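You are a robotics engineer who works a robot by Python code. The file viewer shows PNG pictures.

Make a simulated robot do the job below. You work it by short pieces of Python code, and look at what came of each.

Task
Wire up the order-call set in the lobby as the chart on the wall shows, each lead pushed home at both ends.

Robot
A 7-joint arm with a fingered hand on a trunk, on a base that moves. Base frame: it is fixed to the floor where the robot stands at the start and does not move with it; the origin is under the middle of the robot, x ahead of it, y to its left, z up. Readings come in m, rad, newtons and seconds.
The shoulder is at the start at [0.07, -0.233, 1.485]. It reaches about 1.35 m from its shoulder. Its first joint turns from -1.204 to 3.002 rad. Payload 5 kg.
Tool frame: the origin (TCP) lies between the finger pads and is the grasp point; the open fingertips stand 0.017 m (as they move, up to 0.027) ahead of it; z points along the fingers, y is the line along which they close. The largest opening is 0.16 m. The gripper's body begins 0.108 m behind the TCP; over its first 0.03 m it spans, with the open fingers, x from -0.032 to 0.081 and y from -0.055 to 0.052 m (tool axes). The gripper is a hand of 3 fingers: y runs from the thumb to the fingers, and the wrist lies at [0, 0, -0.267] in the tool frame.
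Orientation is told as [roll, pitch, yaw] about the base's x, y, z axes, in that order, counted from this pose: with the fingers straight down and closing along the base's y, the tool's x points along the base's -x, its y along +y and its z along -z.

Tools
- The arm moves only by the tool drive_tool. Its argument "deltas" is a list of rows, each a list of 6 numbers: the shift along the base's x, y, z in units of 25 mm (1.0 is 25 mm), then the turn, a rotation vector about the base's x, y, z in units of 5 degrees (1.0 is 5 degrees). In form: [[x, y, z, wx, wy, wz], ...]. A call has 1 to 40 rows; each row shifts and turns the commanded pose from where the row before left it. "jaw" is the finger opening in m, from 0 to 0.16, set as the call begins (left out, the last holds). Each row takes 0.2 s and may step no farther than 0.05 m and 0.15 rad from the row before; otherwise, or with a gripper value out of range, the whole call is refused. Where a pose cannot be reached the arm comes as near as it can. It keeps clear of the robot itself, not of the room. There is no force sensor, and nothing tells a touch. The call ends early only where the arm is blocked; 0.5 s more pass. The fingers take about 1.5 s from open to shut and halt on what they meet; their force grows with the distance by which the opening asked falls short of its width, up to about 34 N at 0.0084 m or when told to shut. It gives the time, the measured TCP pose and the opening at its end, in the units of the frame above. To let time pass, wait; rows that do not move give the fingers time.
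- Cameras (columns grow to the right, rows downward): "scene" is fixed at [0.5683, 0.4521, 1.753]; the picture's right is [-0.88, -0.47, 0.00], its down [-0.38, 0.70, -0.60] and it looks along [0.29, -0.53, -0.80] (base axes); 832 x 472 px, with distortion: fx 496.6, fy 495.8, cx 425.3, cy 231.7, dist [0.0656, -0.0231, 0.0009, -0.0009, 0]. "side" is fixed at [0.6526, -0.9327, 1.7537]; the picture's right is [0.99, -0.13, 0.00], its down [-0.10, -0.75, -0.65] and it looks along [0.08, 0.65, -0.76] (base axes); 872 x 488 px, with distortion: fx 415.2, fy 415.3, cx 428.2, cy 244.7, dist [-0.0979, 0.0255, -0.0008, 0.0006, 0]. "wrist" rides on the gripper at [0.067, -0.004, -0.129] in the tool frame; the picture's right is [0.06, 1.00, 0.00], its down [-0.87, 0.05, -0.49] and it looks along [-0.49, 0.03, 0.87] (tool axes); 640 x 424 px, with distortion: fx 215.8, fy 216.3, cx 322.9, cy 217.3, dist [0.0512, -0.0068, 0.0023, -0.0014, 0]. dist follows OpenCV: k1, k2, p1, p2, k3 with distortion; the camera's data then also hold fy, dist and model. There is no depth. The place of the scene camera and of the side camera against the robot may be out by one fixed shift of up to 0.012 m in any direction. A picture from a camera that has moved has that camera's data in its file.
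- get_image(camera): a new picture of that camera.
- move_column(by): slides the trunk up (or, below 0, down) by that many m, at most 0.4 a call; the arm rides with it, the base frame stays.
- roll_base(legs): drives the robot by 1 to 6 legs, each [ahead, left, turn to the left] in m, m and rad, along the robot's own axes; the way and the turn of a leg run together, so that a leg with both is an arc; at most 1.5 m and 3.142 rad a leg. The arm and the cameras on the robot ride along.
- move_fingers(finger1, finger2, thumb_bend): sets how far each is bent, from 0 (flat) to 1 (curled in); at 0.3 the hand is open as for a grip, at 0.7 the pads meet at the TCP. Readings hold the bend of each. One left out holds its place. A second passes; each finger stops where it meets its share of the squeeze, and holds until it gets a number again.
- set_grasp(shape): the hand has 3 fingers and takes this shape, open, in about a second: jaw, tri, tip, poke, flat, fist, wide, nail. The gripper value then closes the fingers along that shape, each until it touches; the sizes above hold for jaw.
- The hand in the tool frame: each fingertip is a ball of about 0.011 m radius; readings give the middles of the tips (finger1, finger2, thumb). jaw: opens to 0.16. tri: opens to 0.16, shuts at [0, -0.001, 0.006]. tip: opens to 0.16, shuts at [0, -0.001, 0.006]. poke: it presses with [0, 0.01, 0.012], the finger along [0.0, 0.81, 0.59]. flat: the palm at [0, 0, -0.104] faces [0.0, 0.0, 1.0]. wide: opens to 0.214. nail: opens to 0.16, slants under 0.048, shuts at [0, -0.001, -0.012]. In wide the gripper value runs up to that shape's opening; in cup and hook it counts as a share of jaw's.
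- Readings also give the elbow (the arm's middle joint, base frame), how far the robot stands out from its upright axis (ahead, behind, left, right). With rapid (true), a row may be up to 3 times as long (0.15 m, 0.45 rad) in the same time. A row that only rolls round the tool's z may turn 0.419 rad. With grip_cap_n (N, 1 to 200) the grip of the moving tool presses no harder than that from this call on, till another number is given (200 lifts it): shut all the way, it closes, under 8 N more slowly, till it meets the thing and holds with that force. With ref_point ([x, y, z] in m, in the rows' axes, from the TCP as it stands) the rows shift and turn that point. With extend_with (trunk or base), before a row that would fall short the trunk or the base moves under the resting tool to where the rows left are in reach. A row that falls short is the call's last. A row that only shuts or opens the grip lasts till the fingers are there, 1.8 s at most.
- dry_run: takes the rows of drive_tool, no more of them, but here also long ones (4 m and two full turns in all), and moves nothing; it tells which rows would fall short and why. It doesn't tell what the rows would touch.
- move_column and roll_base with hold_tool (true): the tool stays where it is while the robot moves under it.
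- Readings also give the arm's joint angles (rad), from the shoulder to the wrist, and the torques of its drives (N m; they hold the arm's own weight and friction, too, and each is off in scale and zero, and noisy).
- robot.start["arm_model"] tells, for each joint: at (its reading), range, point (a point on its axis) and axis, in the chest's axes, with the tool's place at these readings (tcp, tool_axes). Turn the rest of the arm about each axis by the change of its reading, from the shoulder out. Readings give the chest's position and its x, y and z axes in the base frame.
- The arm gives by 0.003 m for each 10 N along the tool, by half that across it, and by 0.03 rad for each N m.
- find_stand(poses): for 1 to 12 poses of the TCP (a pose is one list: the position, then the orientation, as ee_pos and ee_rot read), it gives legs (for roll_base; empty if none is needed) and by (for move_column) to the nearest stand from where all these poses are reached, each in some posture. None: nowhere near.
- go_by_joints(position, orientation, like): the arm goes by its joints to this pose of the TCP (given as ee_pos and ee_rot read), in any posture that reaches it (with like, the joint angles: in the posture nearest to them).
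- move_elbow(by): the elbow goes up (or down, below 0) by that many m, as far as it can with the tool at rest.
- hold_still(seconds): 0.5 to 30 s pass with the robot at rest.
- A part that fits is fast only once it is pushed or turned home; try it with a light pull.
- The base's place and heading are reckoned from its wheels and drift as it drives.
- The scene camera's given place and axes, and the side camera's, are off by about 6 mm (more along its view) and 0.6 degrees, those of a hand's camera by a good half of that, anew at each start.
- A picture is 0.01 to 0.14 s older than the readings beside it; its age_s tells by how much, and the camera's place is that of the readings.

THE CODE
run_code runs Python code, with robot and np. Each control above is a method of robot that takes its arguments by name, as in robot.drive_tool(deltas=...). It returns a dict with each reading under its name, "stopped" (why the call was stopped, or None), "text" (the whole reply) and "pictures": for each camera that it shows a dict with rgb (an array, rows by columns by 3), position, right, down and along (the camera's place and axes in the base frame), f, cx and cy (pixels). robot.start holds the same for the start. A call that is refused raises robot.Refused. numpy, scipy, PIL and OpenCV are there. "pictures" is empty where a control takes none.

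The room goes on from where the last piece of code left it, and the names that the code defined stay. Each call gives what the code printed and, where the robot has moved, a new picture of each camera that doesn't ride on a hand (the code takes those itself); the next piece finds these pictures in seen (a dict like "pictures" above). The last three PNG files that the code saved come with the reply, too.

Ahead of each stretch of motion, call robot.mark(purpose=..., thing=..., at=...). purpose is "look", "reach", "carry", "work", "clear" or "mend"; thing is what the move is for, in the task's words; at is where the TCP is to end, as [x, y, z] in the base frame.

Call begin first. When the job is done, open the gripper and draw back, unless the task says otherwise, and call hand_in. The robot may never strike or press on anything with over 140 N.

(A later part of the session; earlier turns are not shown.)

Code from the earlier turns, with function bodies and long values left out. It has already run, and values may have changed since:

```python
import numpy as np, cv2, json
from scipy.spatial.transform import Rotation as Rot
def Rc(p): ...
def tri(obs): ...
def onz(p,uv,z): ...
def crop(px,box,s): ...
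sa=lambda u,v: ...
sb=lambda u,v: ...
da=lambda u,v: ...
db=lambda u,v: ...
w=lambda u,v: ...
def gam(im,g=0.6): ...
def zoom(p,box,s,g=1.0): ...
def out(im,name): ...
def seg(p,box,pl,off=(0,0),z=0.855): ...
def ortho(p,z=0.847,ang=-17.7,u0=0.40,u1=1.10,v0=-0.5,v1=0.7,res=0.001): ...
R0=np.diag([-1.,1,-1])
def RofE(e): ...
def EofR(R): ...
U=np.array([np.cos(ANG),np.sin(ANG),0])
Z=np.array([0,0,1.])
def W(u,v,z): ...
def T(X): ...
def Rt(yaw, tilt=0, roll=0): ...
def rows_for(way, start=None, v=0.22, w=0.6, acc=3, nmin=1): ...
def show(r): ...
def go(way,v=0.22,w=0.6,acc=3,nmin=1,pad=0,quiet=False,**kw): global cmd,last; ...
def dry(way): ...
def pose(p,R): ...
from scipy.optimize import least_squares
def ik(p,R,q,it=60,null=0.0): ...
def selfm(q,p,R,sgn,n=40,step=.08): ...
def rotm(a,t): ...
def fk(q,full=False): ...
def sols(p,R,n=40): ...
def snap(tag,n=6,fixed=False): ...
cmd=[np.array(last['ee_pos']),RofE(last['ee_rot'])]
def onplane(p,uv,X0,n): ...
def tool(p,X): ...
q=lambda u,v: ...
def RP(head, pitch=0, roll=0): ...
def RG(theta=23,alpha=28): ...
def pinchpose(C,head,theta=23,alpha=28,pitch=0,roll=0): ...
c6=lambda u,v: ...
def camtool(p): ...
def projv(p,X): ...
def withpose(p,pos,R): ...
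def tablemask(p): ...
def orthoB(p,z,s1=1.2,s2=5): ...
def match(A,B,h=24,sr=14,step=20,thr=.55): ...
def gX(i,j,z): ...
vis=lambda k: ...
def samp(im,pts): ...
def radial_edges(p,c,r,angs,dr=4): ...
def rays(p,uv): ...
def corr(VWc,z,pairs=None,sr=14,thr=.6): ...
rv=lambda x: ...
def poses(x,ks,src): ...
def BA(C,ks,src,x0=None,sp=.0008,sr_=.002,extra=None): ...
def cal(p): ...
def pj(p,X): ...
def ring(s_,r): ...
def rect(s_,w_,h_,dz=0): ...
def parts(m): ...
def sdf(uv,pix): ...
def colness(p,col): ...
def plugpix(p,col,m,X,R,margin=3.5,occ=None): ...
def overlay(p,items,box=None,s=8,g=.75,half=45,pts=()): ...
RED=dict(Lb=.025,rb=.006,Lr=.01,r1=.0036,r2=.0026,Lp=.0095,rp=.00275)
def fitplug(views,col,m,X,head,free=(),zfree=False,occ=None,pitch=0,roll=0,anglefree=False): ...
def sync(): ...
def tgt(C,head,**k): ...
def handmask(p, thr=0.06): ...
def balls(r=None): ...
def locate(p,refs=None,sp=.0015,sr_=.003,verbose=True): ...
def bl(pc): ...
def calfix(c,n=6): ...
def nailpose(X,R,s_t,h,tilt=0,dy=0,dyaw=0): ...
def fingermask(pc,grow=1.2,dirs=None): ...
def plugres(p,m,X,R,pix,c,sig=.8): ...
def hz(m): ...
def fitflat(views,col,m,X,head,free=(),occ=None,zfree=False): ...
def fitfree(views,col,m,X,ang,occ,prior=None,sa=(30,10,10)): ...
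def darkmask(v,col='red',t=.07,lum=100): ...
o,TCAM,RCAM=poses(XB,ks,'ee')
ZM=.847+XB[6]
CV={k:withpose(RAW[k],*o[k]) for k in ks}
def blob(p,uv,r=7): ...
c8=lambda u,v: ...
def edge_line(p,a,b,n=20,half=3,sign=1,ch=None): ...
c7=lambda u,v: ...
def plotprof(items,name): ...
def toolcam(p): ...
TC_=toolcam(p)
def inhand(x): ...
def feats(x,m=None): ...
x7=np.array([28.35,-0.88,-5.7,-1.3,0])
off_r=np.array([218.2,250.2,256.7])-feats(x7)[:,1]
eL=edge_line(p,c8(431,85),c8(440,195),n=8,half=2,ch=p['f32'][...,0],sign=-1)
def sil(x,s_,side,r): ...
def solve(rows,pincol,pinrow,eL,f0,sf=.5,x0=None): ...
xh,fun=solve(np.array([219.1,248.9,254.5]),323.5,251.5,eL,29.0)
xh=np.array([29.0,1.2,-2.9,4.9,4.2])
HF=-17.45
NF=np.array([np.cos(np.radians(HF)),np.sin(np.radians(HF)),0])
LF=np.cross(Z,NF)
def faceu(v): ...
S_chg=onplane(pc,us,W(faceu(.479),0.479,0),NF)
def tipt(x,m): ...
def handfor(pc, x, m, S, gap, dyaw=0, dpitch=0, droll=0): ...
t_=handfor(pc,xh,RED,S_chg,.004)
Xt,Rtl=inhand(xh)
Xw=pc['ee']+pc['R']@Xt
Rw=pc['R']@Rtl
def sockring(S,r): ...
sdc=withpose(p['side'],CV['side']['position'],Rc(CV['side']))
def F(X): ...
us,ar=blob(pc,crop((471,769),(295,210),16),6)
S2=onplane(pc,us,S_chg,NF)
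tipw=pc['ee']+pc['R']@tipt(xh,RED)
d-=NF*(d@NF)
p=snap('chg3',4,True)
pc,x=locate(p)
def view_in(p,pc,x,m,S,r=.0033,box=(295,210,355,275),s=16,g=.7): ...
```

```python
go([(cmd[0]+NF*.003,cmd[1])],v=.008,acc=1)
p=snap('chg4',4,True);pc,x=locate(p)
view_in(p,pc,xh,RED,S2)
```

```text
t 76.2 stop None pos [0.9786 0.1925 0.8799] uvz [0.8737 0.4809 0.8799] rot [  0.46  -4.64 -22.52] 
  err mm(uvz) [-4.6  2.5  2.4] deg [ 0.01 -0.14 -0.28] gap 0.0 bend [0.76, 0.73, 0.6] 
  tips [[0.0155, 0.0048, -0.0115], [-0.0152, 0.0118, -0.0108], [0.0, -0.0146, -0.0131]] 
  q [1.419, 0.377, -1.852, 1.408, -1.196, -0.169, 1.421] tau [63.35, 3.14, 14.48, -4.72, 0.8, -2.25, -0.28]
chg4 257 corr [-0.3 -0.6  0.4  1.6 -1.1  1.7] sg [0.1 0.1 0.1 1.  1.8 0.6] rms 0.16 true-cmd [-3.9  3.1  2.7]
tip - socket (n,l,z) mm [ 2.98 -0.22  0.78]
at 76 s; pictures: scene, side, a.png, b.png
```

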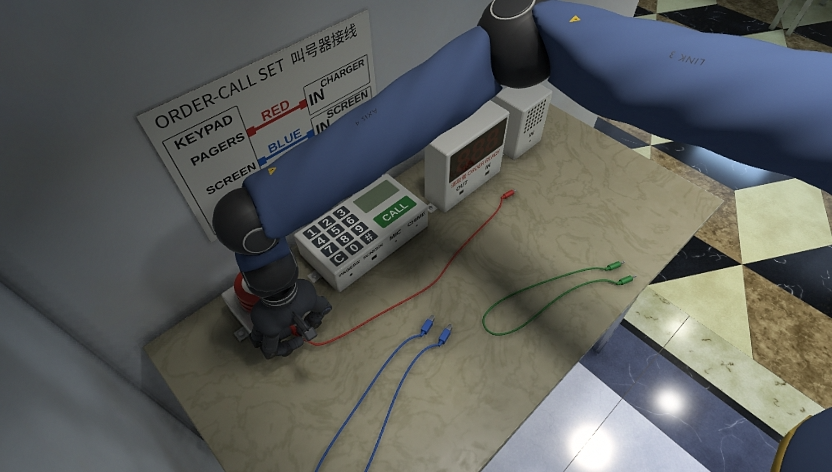

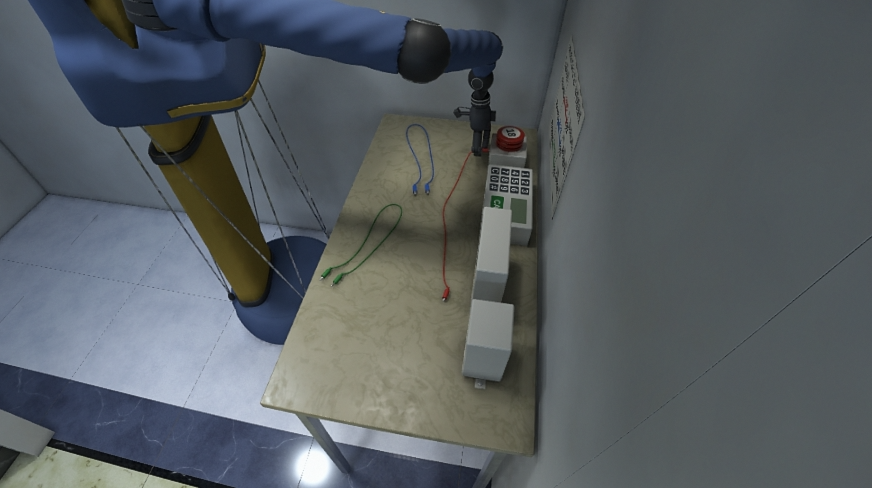

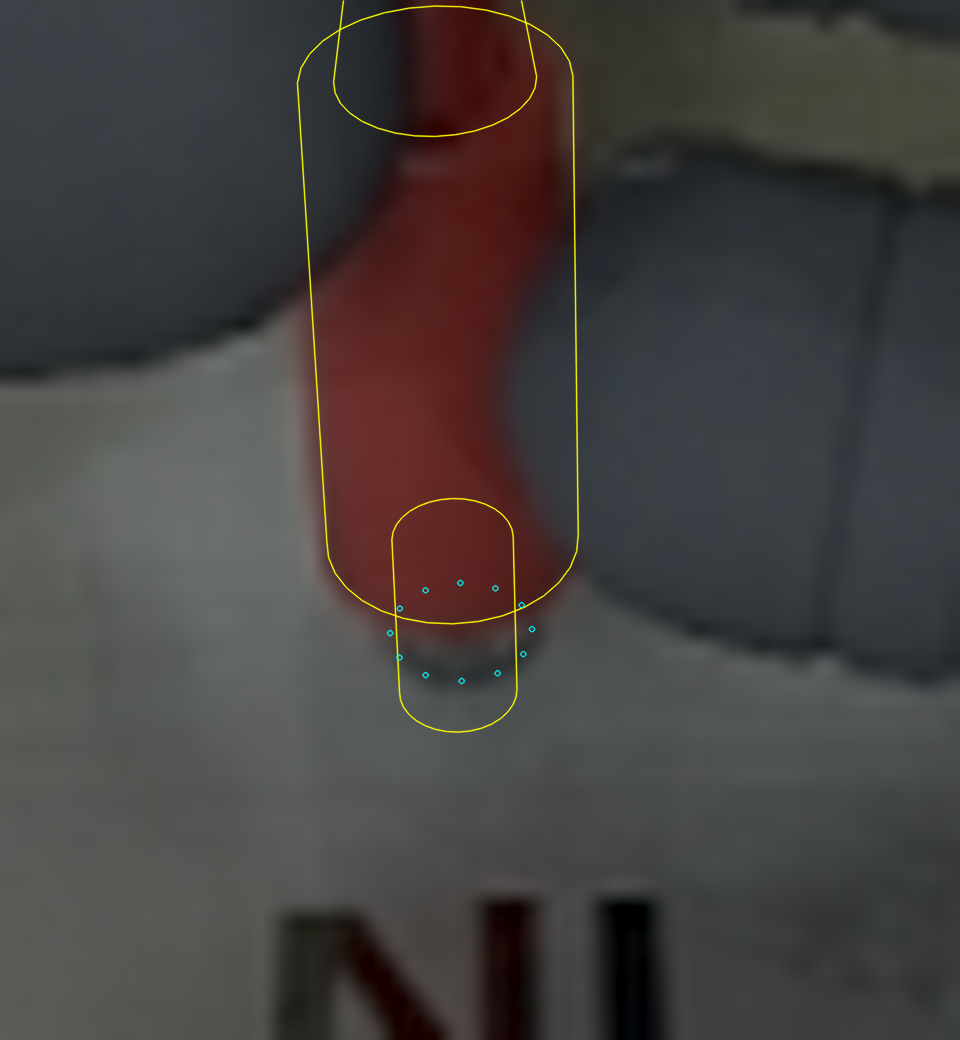

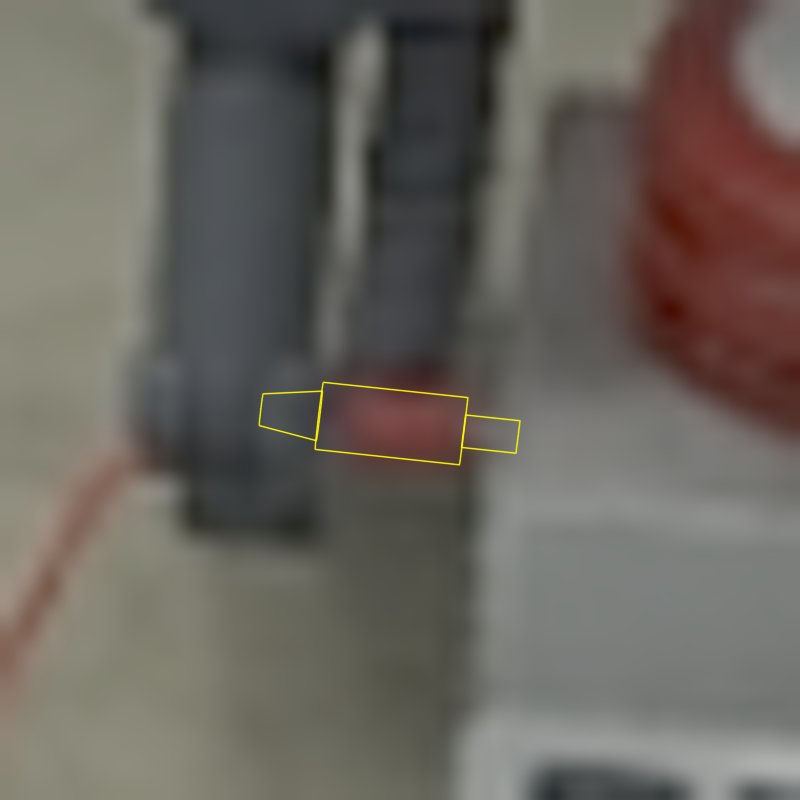

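```python
go([(cmd[0]+NF*.005-Z*.0003,cmd[1])],v=.008,acc=1)
p=snap('chg5',4,True);pc,x=locate(p)
view_in(p,pc,xh,RED,S2)
```

```text
t 77.2 stop None pos [0.984  0.1898 0.88  ] uvz [0.8797 0.48   0.88  ] rot [  0.69  -4.7  -22.29] 
  err mm(uvz) [-3.6  1.5  2.8] deg [ 0.2  -0.28 -0.03] gap 0.0 bend [0.76, 0.73, 0.6] 
  tips [[0.0155, 0.0048, -0.0115], [-0.0152, 0.0118, -0.0108], [0.0, -0.0146, -0.0131]] 
  q [1.419, 0.377, -1.852, 1.395, -1.192, -0.166, 1.41] tau [63.49, 4.38, 13.13, -5.46, 0.46, -2.62, -0.26]
chg5 259 corr [-0.8  0.3 -0.3 -2.  -0.2 -1.8] sg [0.1 0.1 0.1 1.1 1.8 0.6] rms 0.15 true-cmd [-3.8  2.8  2.5]
tip - socket (n,l,z) mm [ 8.15 -0.42  0.31]
at 77 s; pictures: scene, side, a.png, b.png
```

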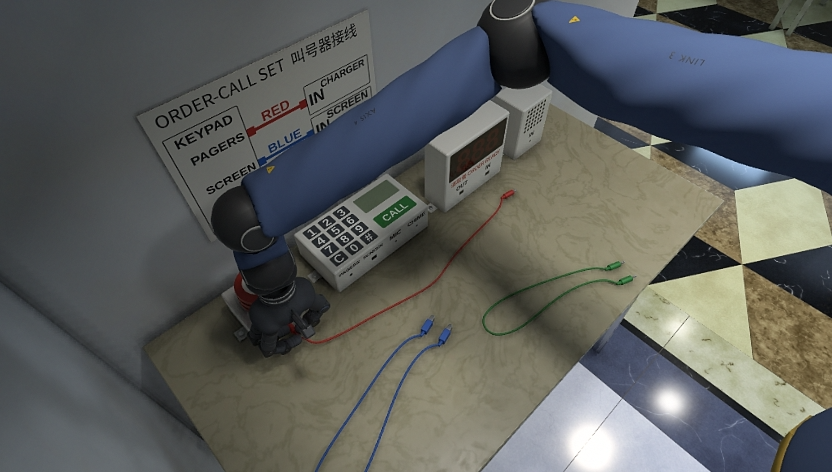

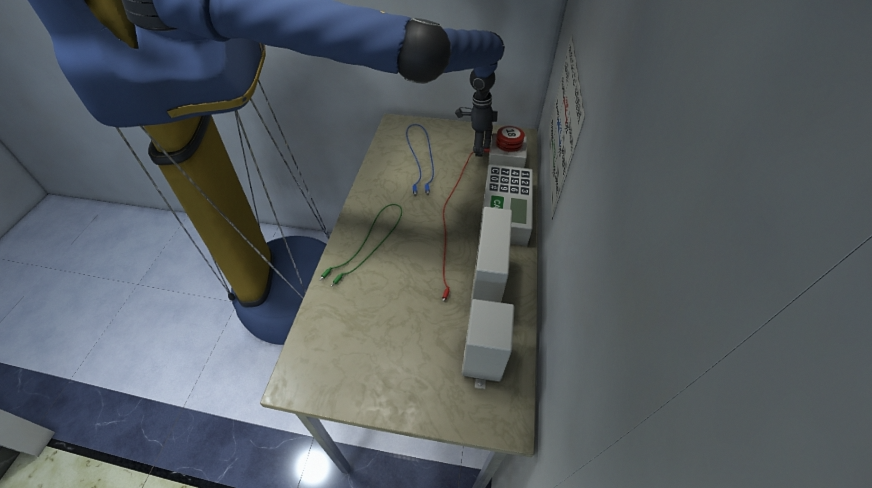

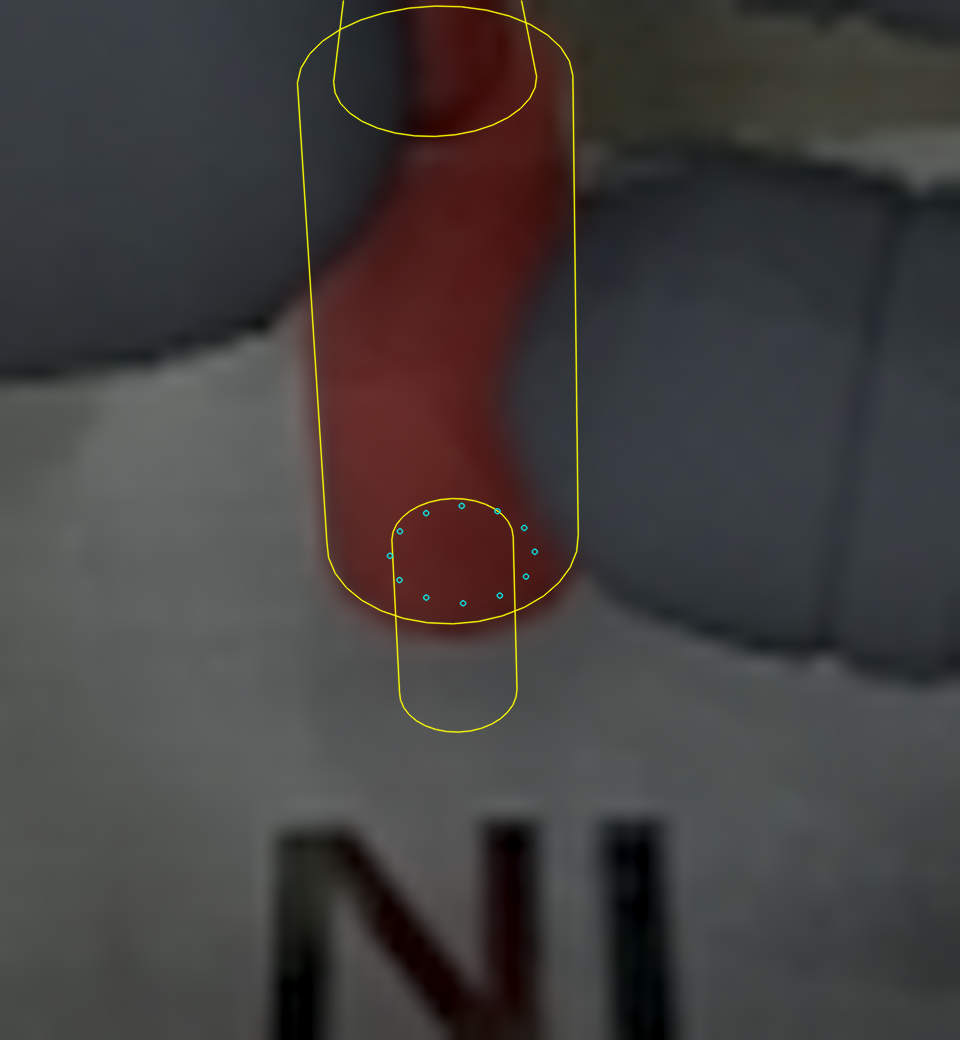

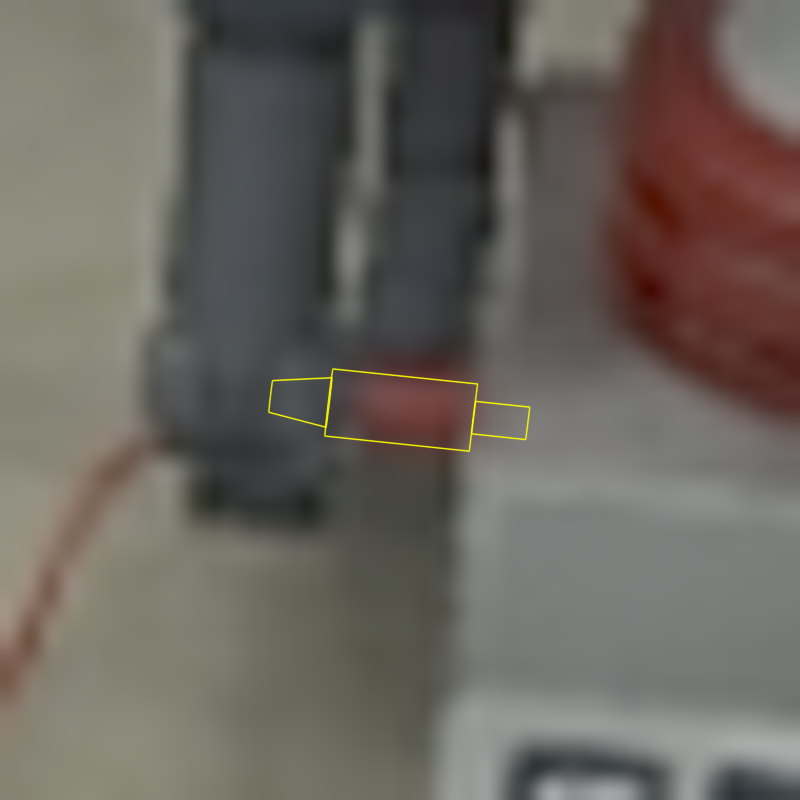

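```python
def pivot(Rd,pt):  # turn the commanded pose by Rd about the tool-frame point pt
    w_=cmd[0]+cmd[1]@pt;Rn=Rd@cmd[1];return w_-Rn@pt,Rn
pp,Rn=pivot(Rot.from_euler('z',2,degrees=True).as_matrix(),inhand(xh)[0]*.7)
go([(pp+NF*.004,Rn)],v=.008,acc=1)
p=snap('chg6',4,True);pc,x=locate(p)
view_in(p,pc,xh,RED,S2)
```

```text
t 78.1 stop None pos [0.9833 0.1899 0.8797] uvz [0.879  0.4799 0.8797] rot [  0.57  -4.64 -20.28] 
  err mm(uvz) [-8.3  2.1  2.5] deg [ 0.13 -0.18 -0.04] gap 0.0 bend [0.76, 0.74, 0.6] 
  tips [[0.0155, 0.0048, -0.0115], [-0.0152, 0.0118, -0.0108], [0.0, -0.0146, -0.0131]] 
  q [1.421, 0.375, -1.855, 1.391, -1.187, -0.161, 1.37] tau [68.75, 6.55, 14.54, -10.46, 1.99, -4.63, -0.36]
chg6 252 corr [ 0.4 -0.1  0.1 -1.1 -0.7 -2.3] sg [0.1 0.1 0.1 1.1 1.8 0.6] rms 0.15 true-cmd [-6.9  4.4  2.6]
tip - socket (n,l,z) mm [8.8  0.77 0.35]
at 78 s; pictures: scene, side, a.png, b.png
```

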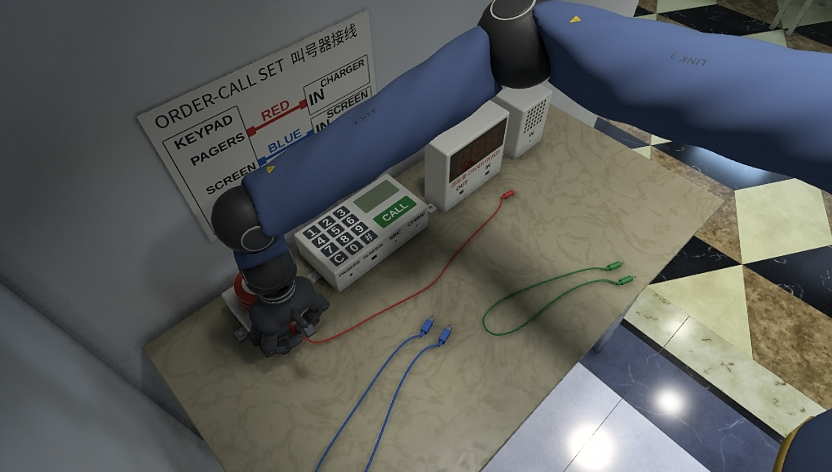

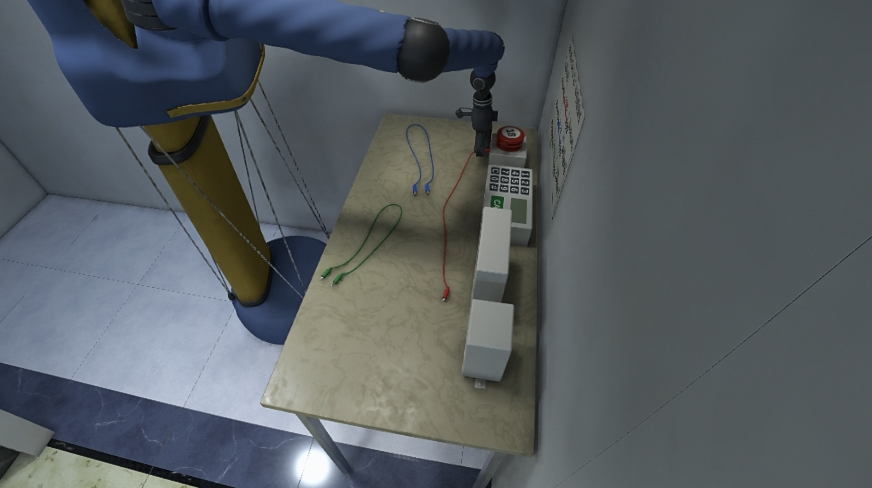

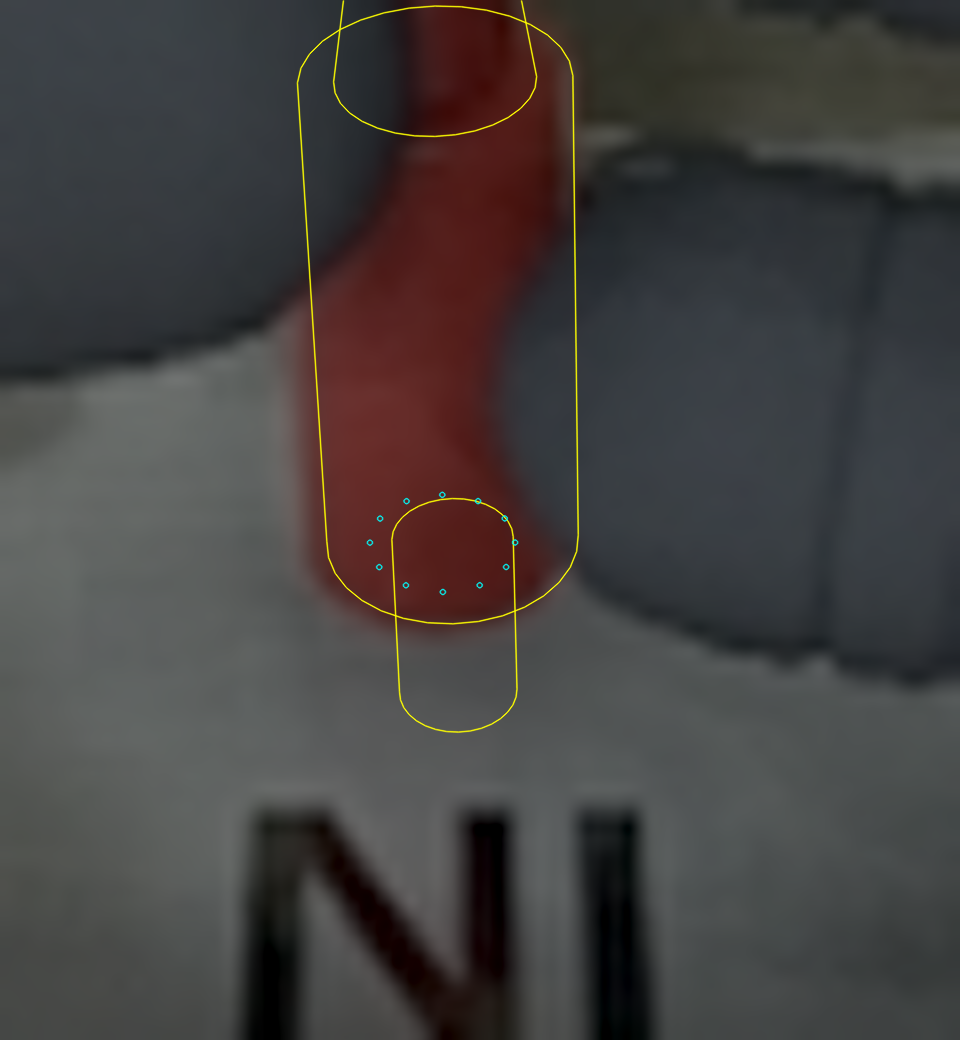

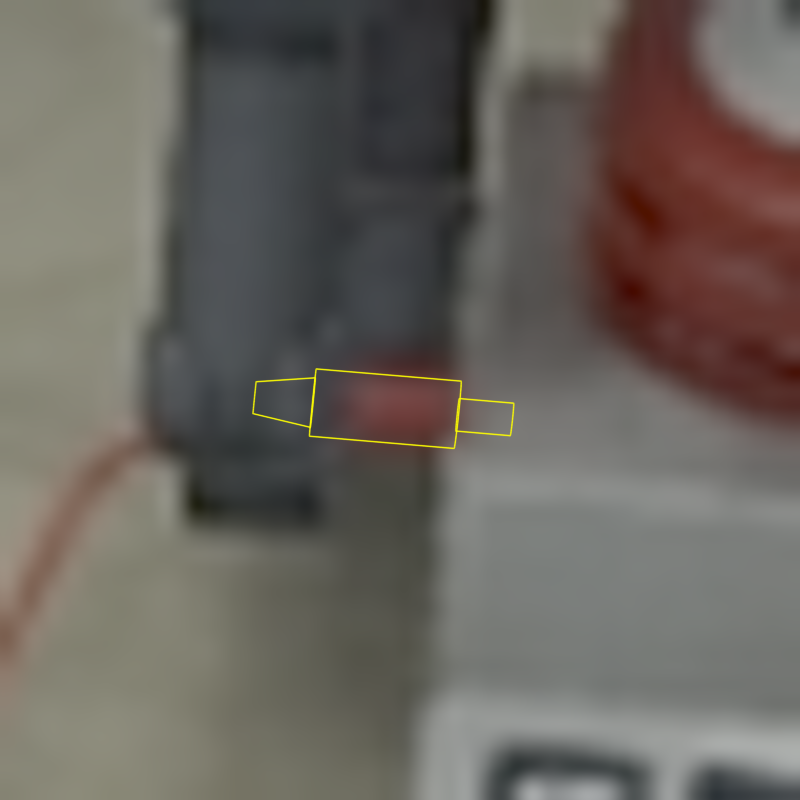

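```python
def force(p,pc=None): return p
robot.mark(purpose='work',thing='light pull on the red plug in the charger',at=[float(a) for a in pc['ee']])
go([(cmd[0]-NF*.0067+LF*.001,cmd[1])],v=.015,acc=1)
p=snap('chg7',4,False);pc,x=locate(p)
view_in(p,pc,xh,RED,S2)
robot.mark(purpose='clear',thing='red plug in the charger',at=[float(a) for a in pc['ee']+Z*.06-NF*.01])
go([tuple(cmd)],acc=1,jaw=0.034,quiet=True)
go([(cmd[0]+Z*.025-NF*.003,cmd[1]),(cmd[0]+Z*.055-NF*.008-LF*.02,Rt(-25,3))],v=.09,acc=2)
p=snap('chg8',6,True);pc,x=locate(p)
Xhome=S2
out(overlay(pc,[(RED,Xhome,RP(HF))],half=40,s=13,g=.8),'b.png')
sdc=withpose(p['side'],CV['side']['position'],Rc(CV['side']));out(overlay(sdc,[(RED,Xhome,RP(HF))],half=20,s=20,g=.6),'c.png')
```

```text
t 78.9 stop None pos [0.9829 0.1901 0.8798] uvz [0.8786 0.4799 0.8798] rot [  0.52  -4.64 -20.4 ] 
  err mm(uvz) [-2.1  1.2  2.6] deg [ 0.07 -0.16 -0.16] gap 0.0 bend [0.76, 0.74, 0.6] 
  tips [[0.0155, 0.0048, -0.0115], [-0.0152, 0.0118, -0.0108], [0.0, -0.0146, -0.0131]] 
  q [1.421, 0.377, -1.854, 1.398, -1.189, -0.166, 1.377] tau [60.84, 2.06, 13.89, -2.09, 0.44, -1.32, -0.24]
chg7 249 corr [ 0.5 -0.   0.1 -0.3 -2.6 -0.2] sg [0.1 0.1 0.1 1.2 2.1 0.6] rms 0.14 true-cmd [-1.1  1.7  2.6]
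tip - socket (n,l,z) mm [8.39 0.92 0.47]
t 81.6 stop None pos [0.9713 0.176  0.9353] uvz [0.8718 0.463  0.9353] rot [  0.29  -2.75 -25.1 ] 
  err mm(uvz) [-0.9  4.2  3.1] deg [ 0.36  0.11 -0.08] gap 0.0336 bend [0.66, 0.66, 0.52] 
  tips [[0.0156, 0.0285, -0.0111], [-0.0155, 0.028, -0.0117], [-0.0003, -0.029, -0.0132]] 
  q [1.473, 0.426, -1.817, 1.477, -1.269, -0.113, 1.489] tau [58.28, -0.13, 14.4, -0.63, -0.03, -0.23, -0.26]
chg8 496 corr [-1.2 -1.6 -0.1  0.7 -0.3  0.8] sg [0.2 0.1 0.1 0.7 1.5 0.3] rms 0.16 true-cmd [-0.8  2.7  3. ]
at 82 s; pictures: scene, side, a.png, b.png, c.png
```

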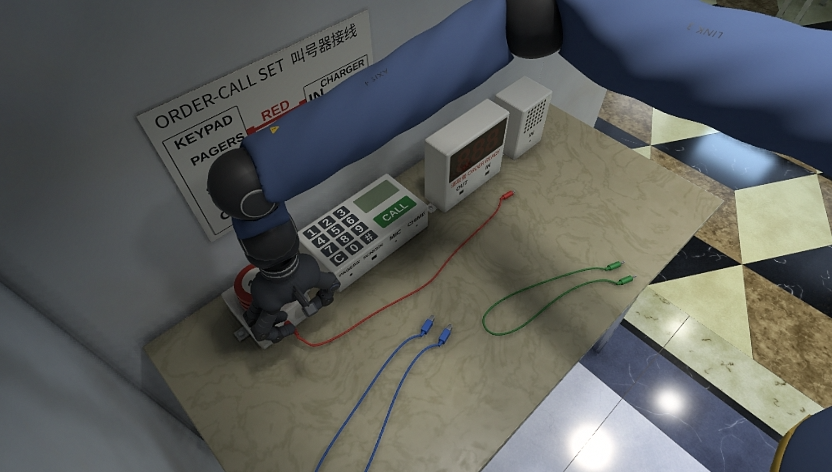

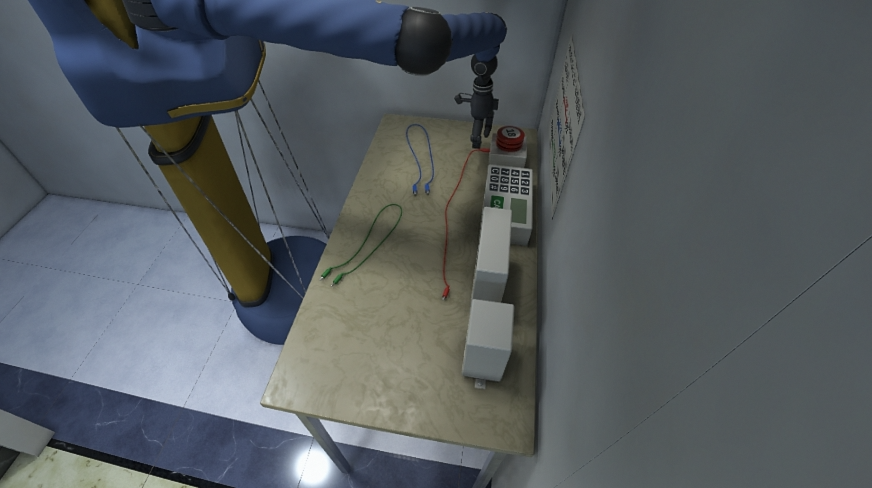

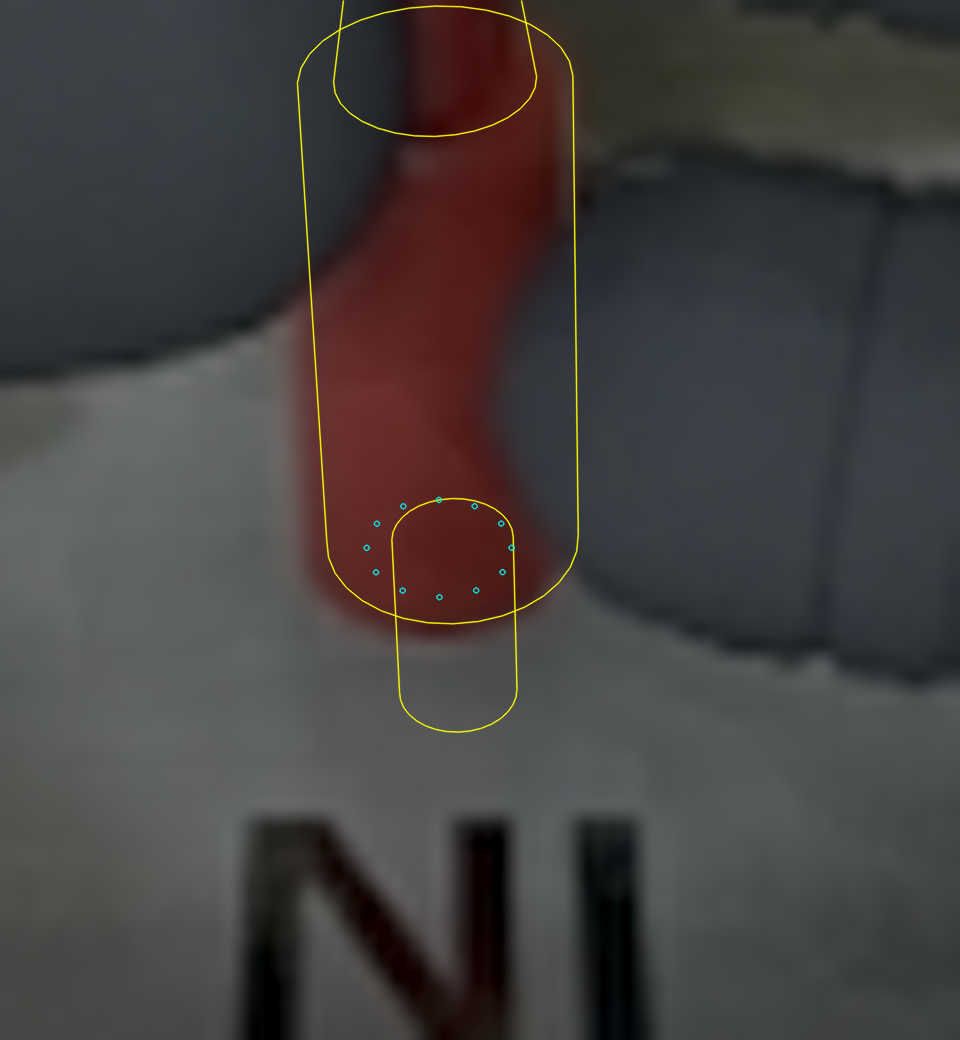

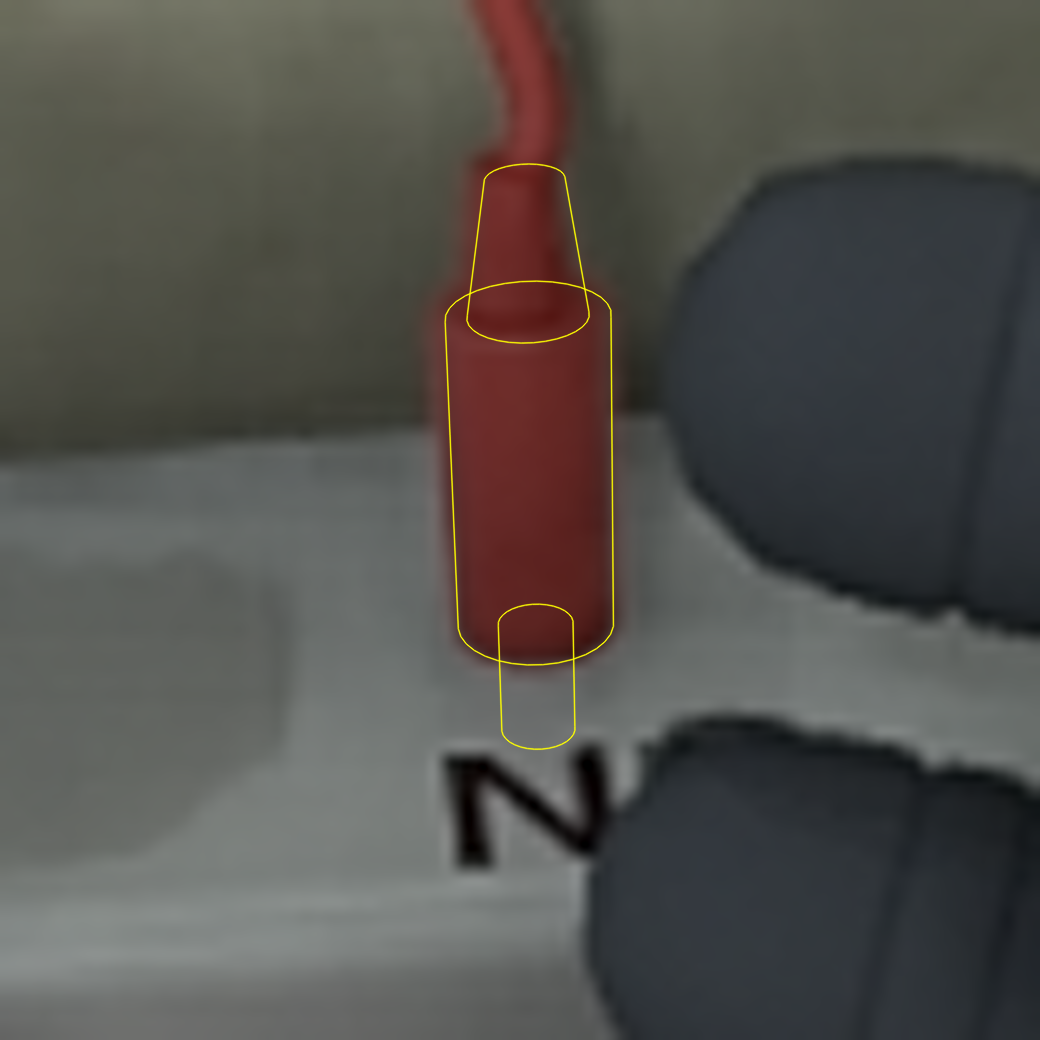

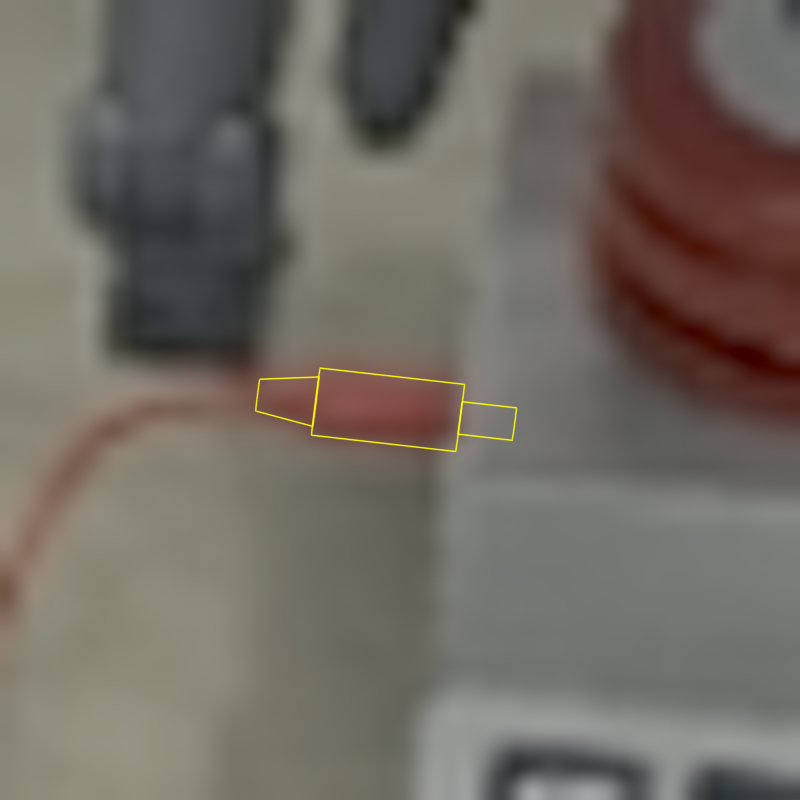

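```python
def fixed(n=8): return calfix('scene',n),calfix('side',n)
scc,sdc=fixed()
Xg=onz(scc,(511,192),ZM+.006)
RF=dict(RED,dil=.0002)
m,Xa,Ra,hd,e=fitflat([scc,sdc],'red',RF,Xg,-110);print(Xa,T(Xa),hd,e)
out(np.hstack([overlay(scc,[(RED,Xa,Ra)],half=25,s=12),overlay(sdc,[(RED,Xa,Ra)],half=25,s=12)]),'a.png')
out(gam(ortho(scc,ZM+.002),.8),'b.png')
```

```text
[ 0.7692 -0.3642  0.8551] [ 0.8435 -0.1131  0.8551] -115.06216865482604 0.6275606177841836
at 82 s; pictures: a.png, b.png
```

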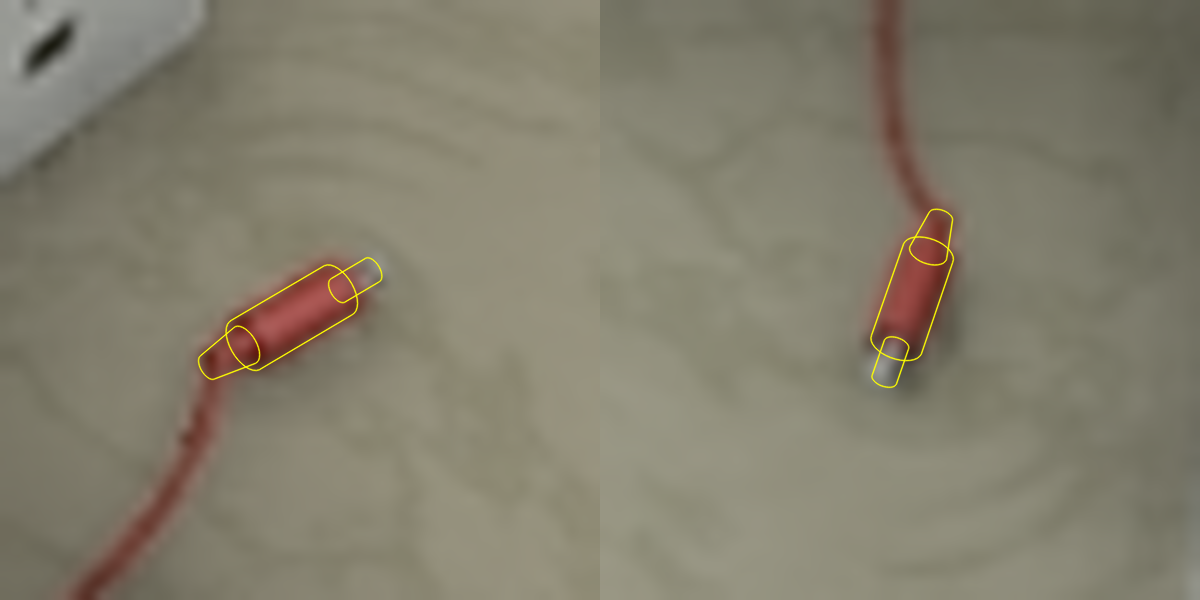

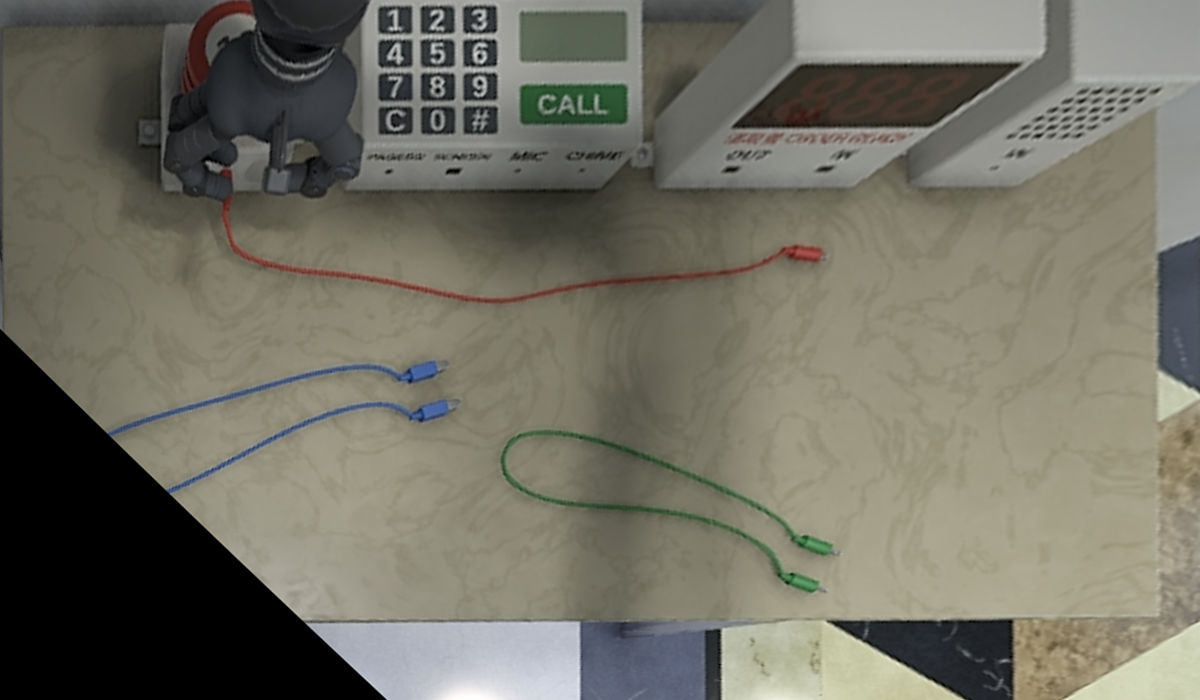

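```python
OFF=np.array([-0.0012,0.0026,0.0025])
vmid=T(Xa-Ra[:,0]*.018)[1]
robot.mark(purpose='reach',thing='red lead, second plug',at=[float(a) for a in W(.815,vmid,.879)])
way=[(W(.82,.40,.95)-OFF,Rt(-32,1)),(W(.80,.02,.935)-OFF,Rt(-100,0)),(W(.813,vmid,.897)-OFF,Rt(-107.5,0))]
print(dry(way))
go(way,v=.2,w=.6,acc=3,jaw=0.082)
p=snap('r2a',4,True);pc,x=locate(p)
m,Xa,Ra,hd,e=fitflat([pc],'red',RED,Xa,hd);print(Xa,T(Xa),hd,e)
print('balls',(bl(pc)-Xa)@Ra*1000,[T(b) for b in bl(pc)])
out(zoom(p,(0,0,640,424),2,.7),'a.png')
out(zoom(p['side'],(370,210,510,330),8,.6),'b.png')
```

```text
every row is in reach
fingertips at the last pose, as now bent (base frame): [[0.778, -0.332, 0.907], [0.769, -0.36, 0.908], [0.719, -0.329, 0.909]]
t 85.4 stop None pos [ 0.7452 -0.3372  0.8971] uvz [ 0.8124 -0.0947  0.8971] rot [  -0.11    0.06 -107.54] 
  err mm(uvz) [-2.5  2.7  2.6] deg [ 0.09  0.09 -0.04] gap 0.0818 bend [0.5, 0.5, 0.5] 
  tips [[0.0145, 0.0514, 0.0059], [-0.015, 0.0506, 0.0058], [0.0004, -0.0526, 0.0045]] 
  q [1.358, 1.29, -1.806, 1.738, -1.145, -0.134, 2.304] tau [30.11, 8.28, 13.36, 1.1, -0.01, -0.26, -0.21]
r2a 859 corr [ 1.  -0.6  0.3 -0.3 -0.4  0.5] sg [0.1 0.1 0.1 0.4 0.3 0.3] rms 0.15 true-cmd [-0.6  2.6  2.9]
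[ 0.7686 -0.3649  0.8551] [ 0.8431 -0.1139  0.8551] -116.91439169806165 0.4697659460106
balls [[-36.6269  16.1116  36.3431]
 [ -7.3922  20.1398  36.4193]
 [ -5.7321 -84.1873  37.8946]] [array([ 0.8649, -0.0803,  0.8915]), array([ 0.8642, -0.1098,  0.8915]), array([ 0.7609, -0.0948,  0.893 ])]
at 85 s; pictures: scene, side, a.png, b.png
```

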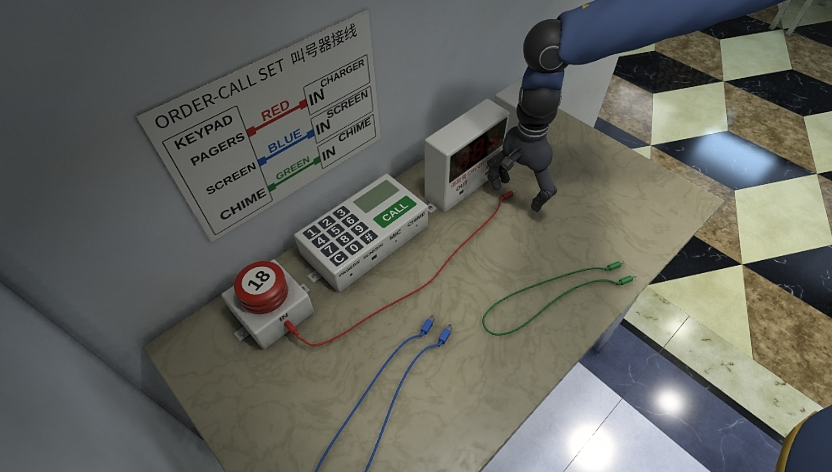

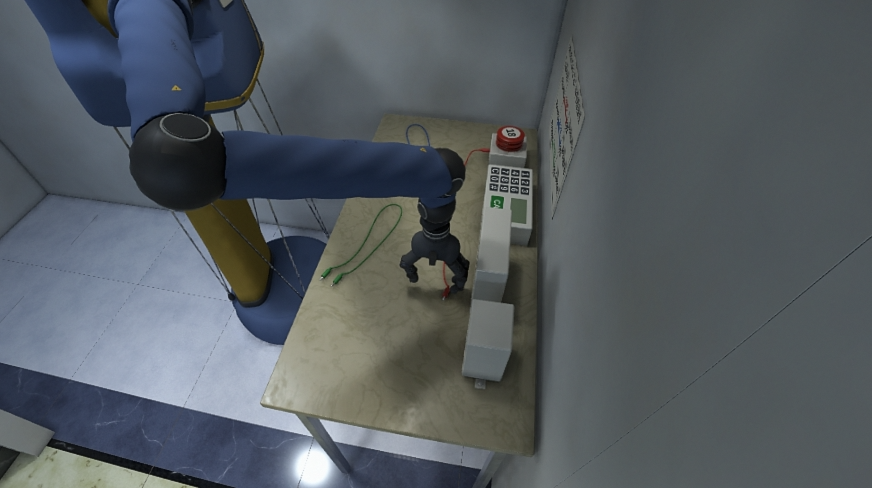

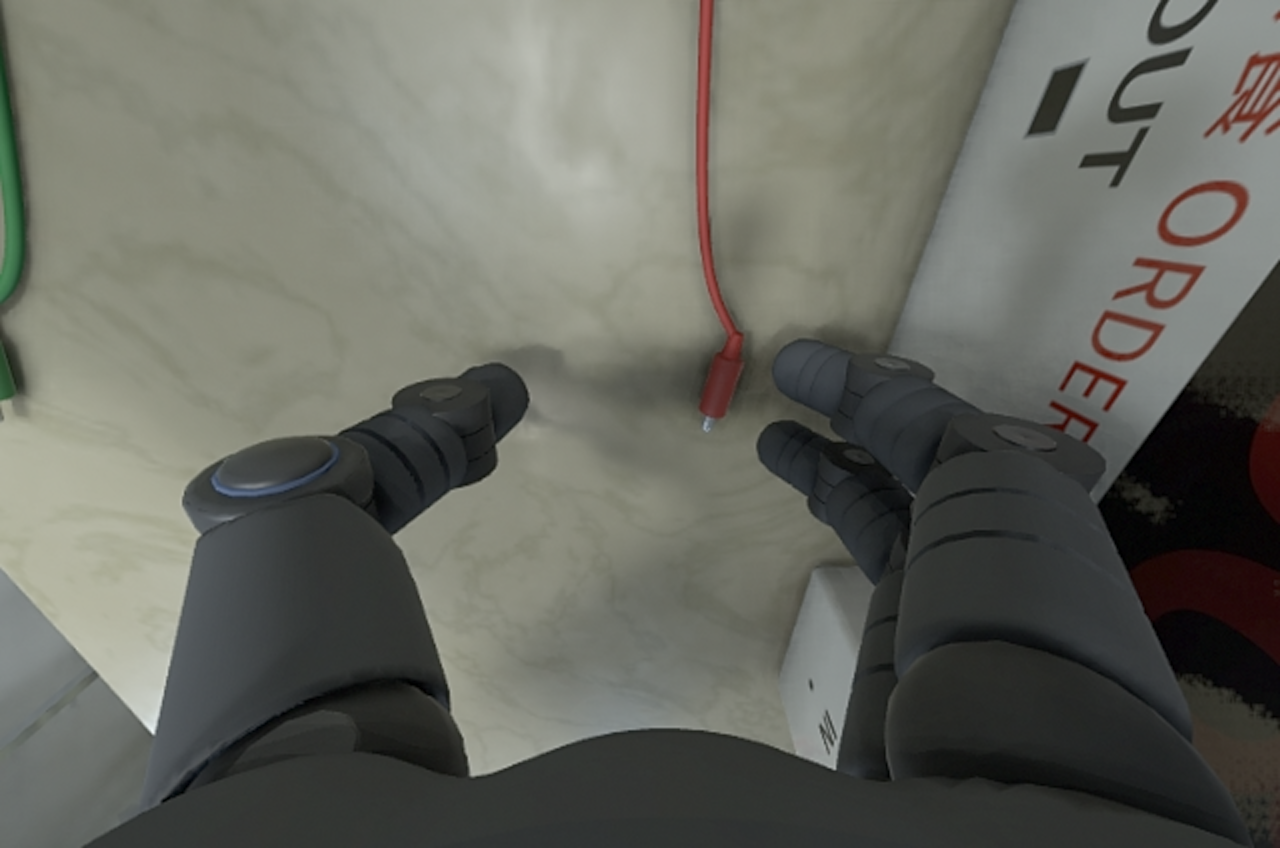

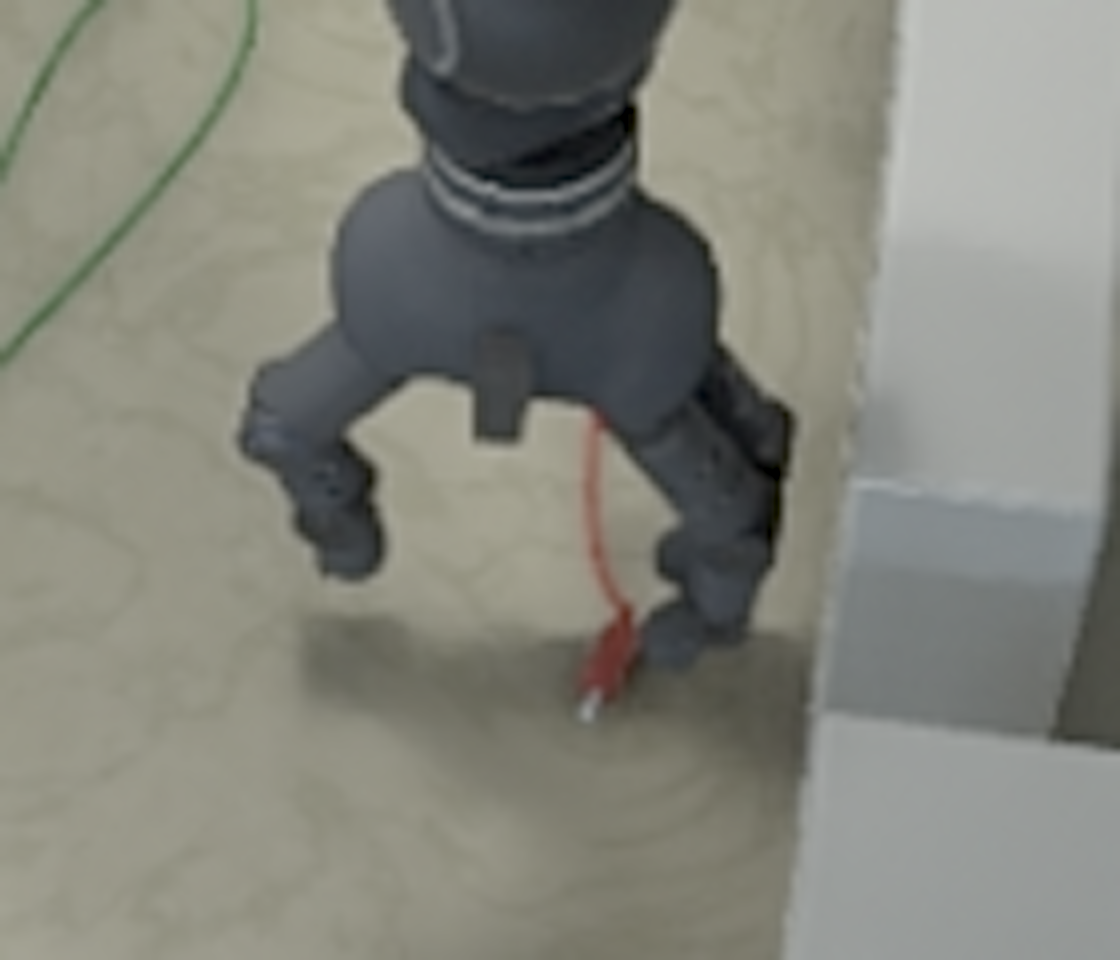

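```python
c0=cmd[0].copy();Rc0=cmd[1]
robot.mark(purpose='work',thing='draw the red plug away from the screen',at=[float(a) for a in c0+OFF+W(-.032,-.003,-.0287)])
go([(c0+W(.002,-.003,-.014),Rc0),(c0+W(.002,-.003,-.0287),Rc0)],v=.04,acc=2,quiet=True)
go([(c0+W(-.033,-.003,-.0287),Rc0)],v=.04,acc=2)
p=snap('r2b',3,False);pc,x=locate(p)
m,Xb,Rb,hd,e=fitflat([pc],'red',RED,Xa-U*.029,-112,occ=[fingermask(pc)]);print(Xb,T(Xb),hd,e)
print('balls',(bl(pc)-Xb)@Rb*1000)
out(overlay(pc,[(RED,Xb,Rb)],half=60,s=8,g=.6),'a.png')
```

```text
t 88.3 stop None pos [ 0.7157 -0.3316  0.8679] uvz [ 0.7826 -0.0983  0.8679] rot [   0.23    0.11 -107.6 ] 
  err mm(uvz) [0.7 2.  2.1] deg [ 0.04 -0.25 -0.1 ] gap 0.0821 bend [0.49, 0.5, 0.5] 
  tips [[0.0156, 0.0518, 0.0068], [-0.015, 0.0506, 0.0058], [0.0004, -0.0526, 0.0045]] 
  q [1.293, 1.314, -1.805, 1.784, -1.087, -0.178, 2.311] tau [25.98, 10.77, 11.76, 1.94, -0.39, -0.05, -0.24]
r2b 656 corr [-1.2  1.   1.2 -2.3  1.   2. ] sg [0.1 0.1 0.1 0.6 0.4 0.4] rms 0.17 true-cmd [0.  2.7 3.3]
[ 0.7418 -0.3544  0.8551] [ 0.8145 -0.1121  0.8551] -120.93546679828187 0.5018569313240994
balls [[-33.6175  11.0357   7.3806]
 [ -3.5773  16.9826   8.3913]
 [  5.4507 -86.9729   9.2995]]
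at 88 s; pictures: scene, side, a.png
```

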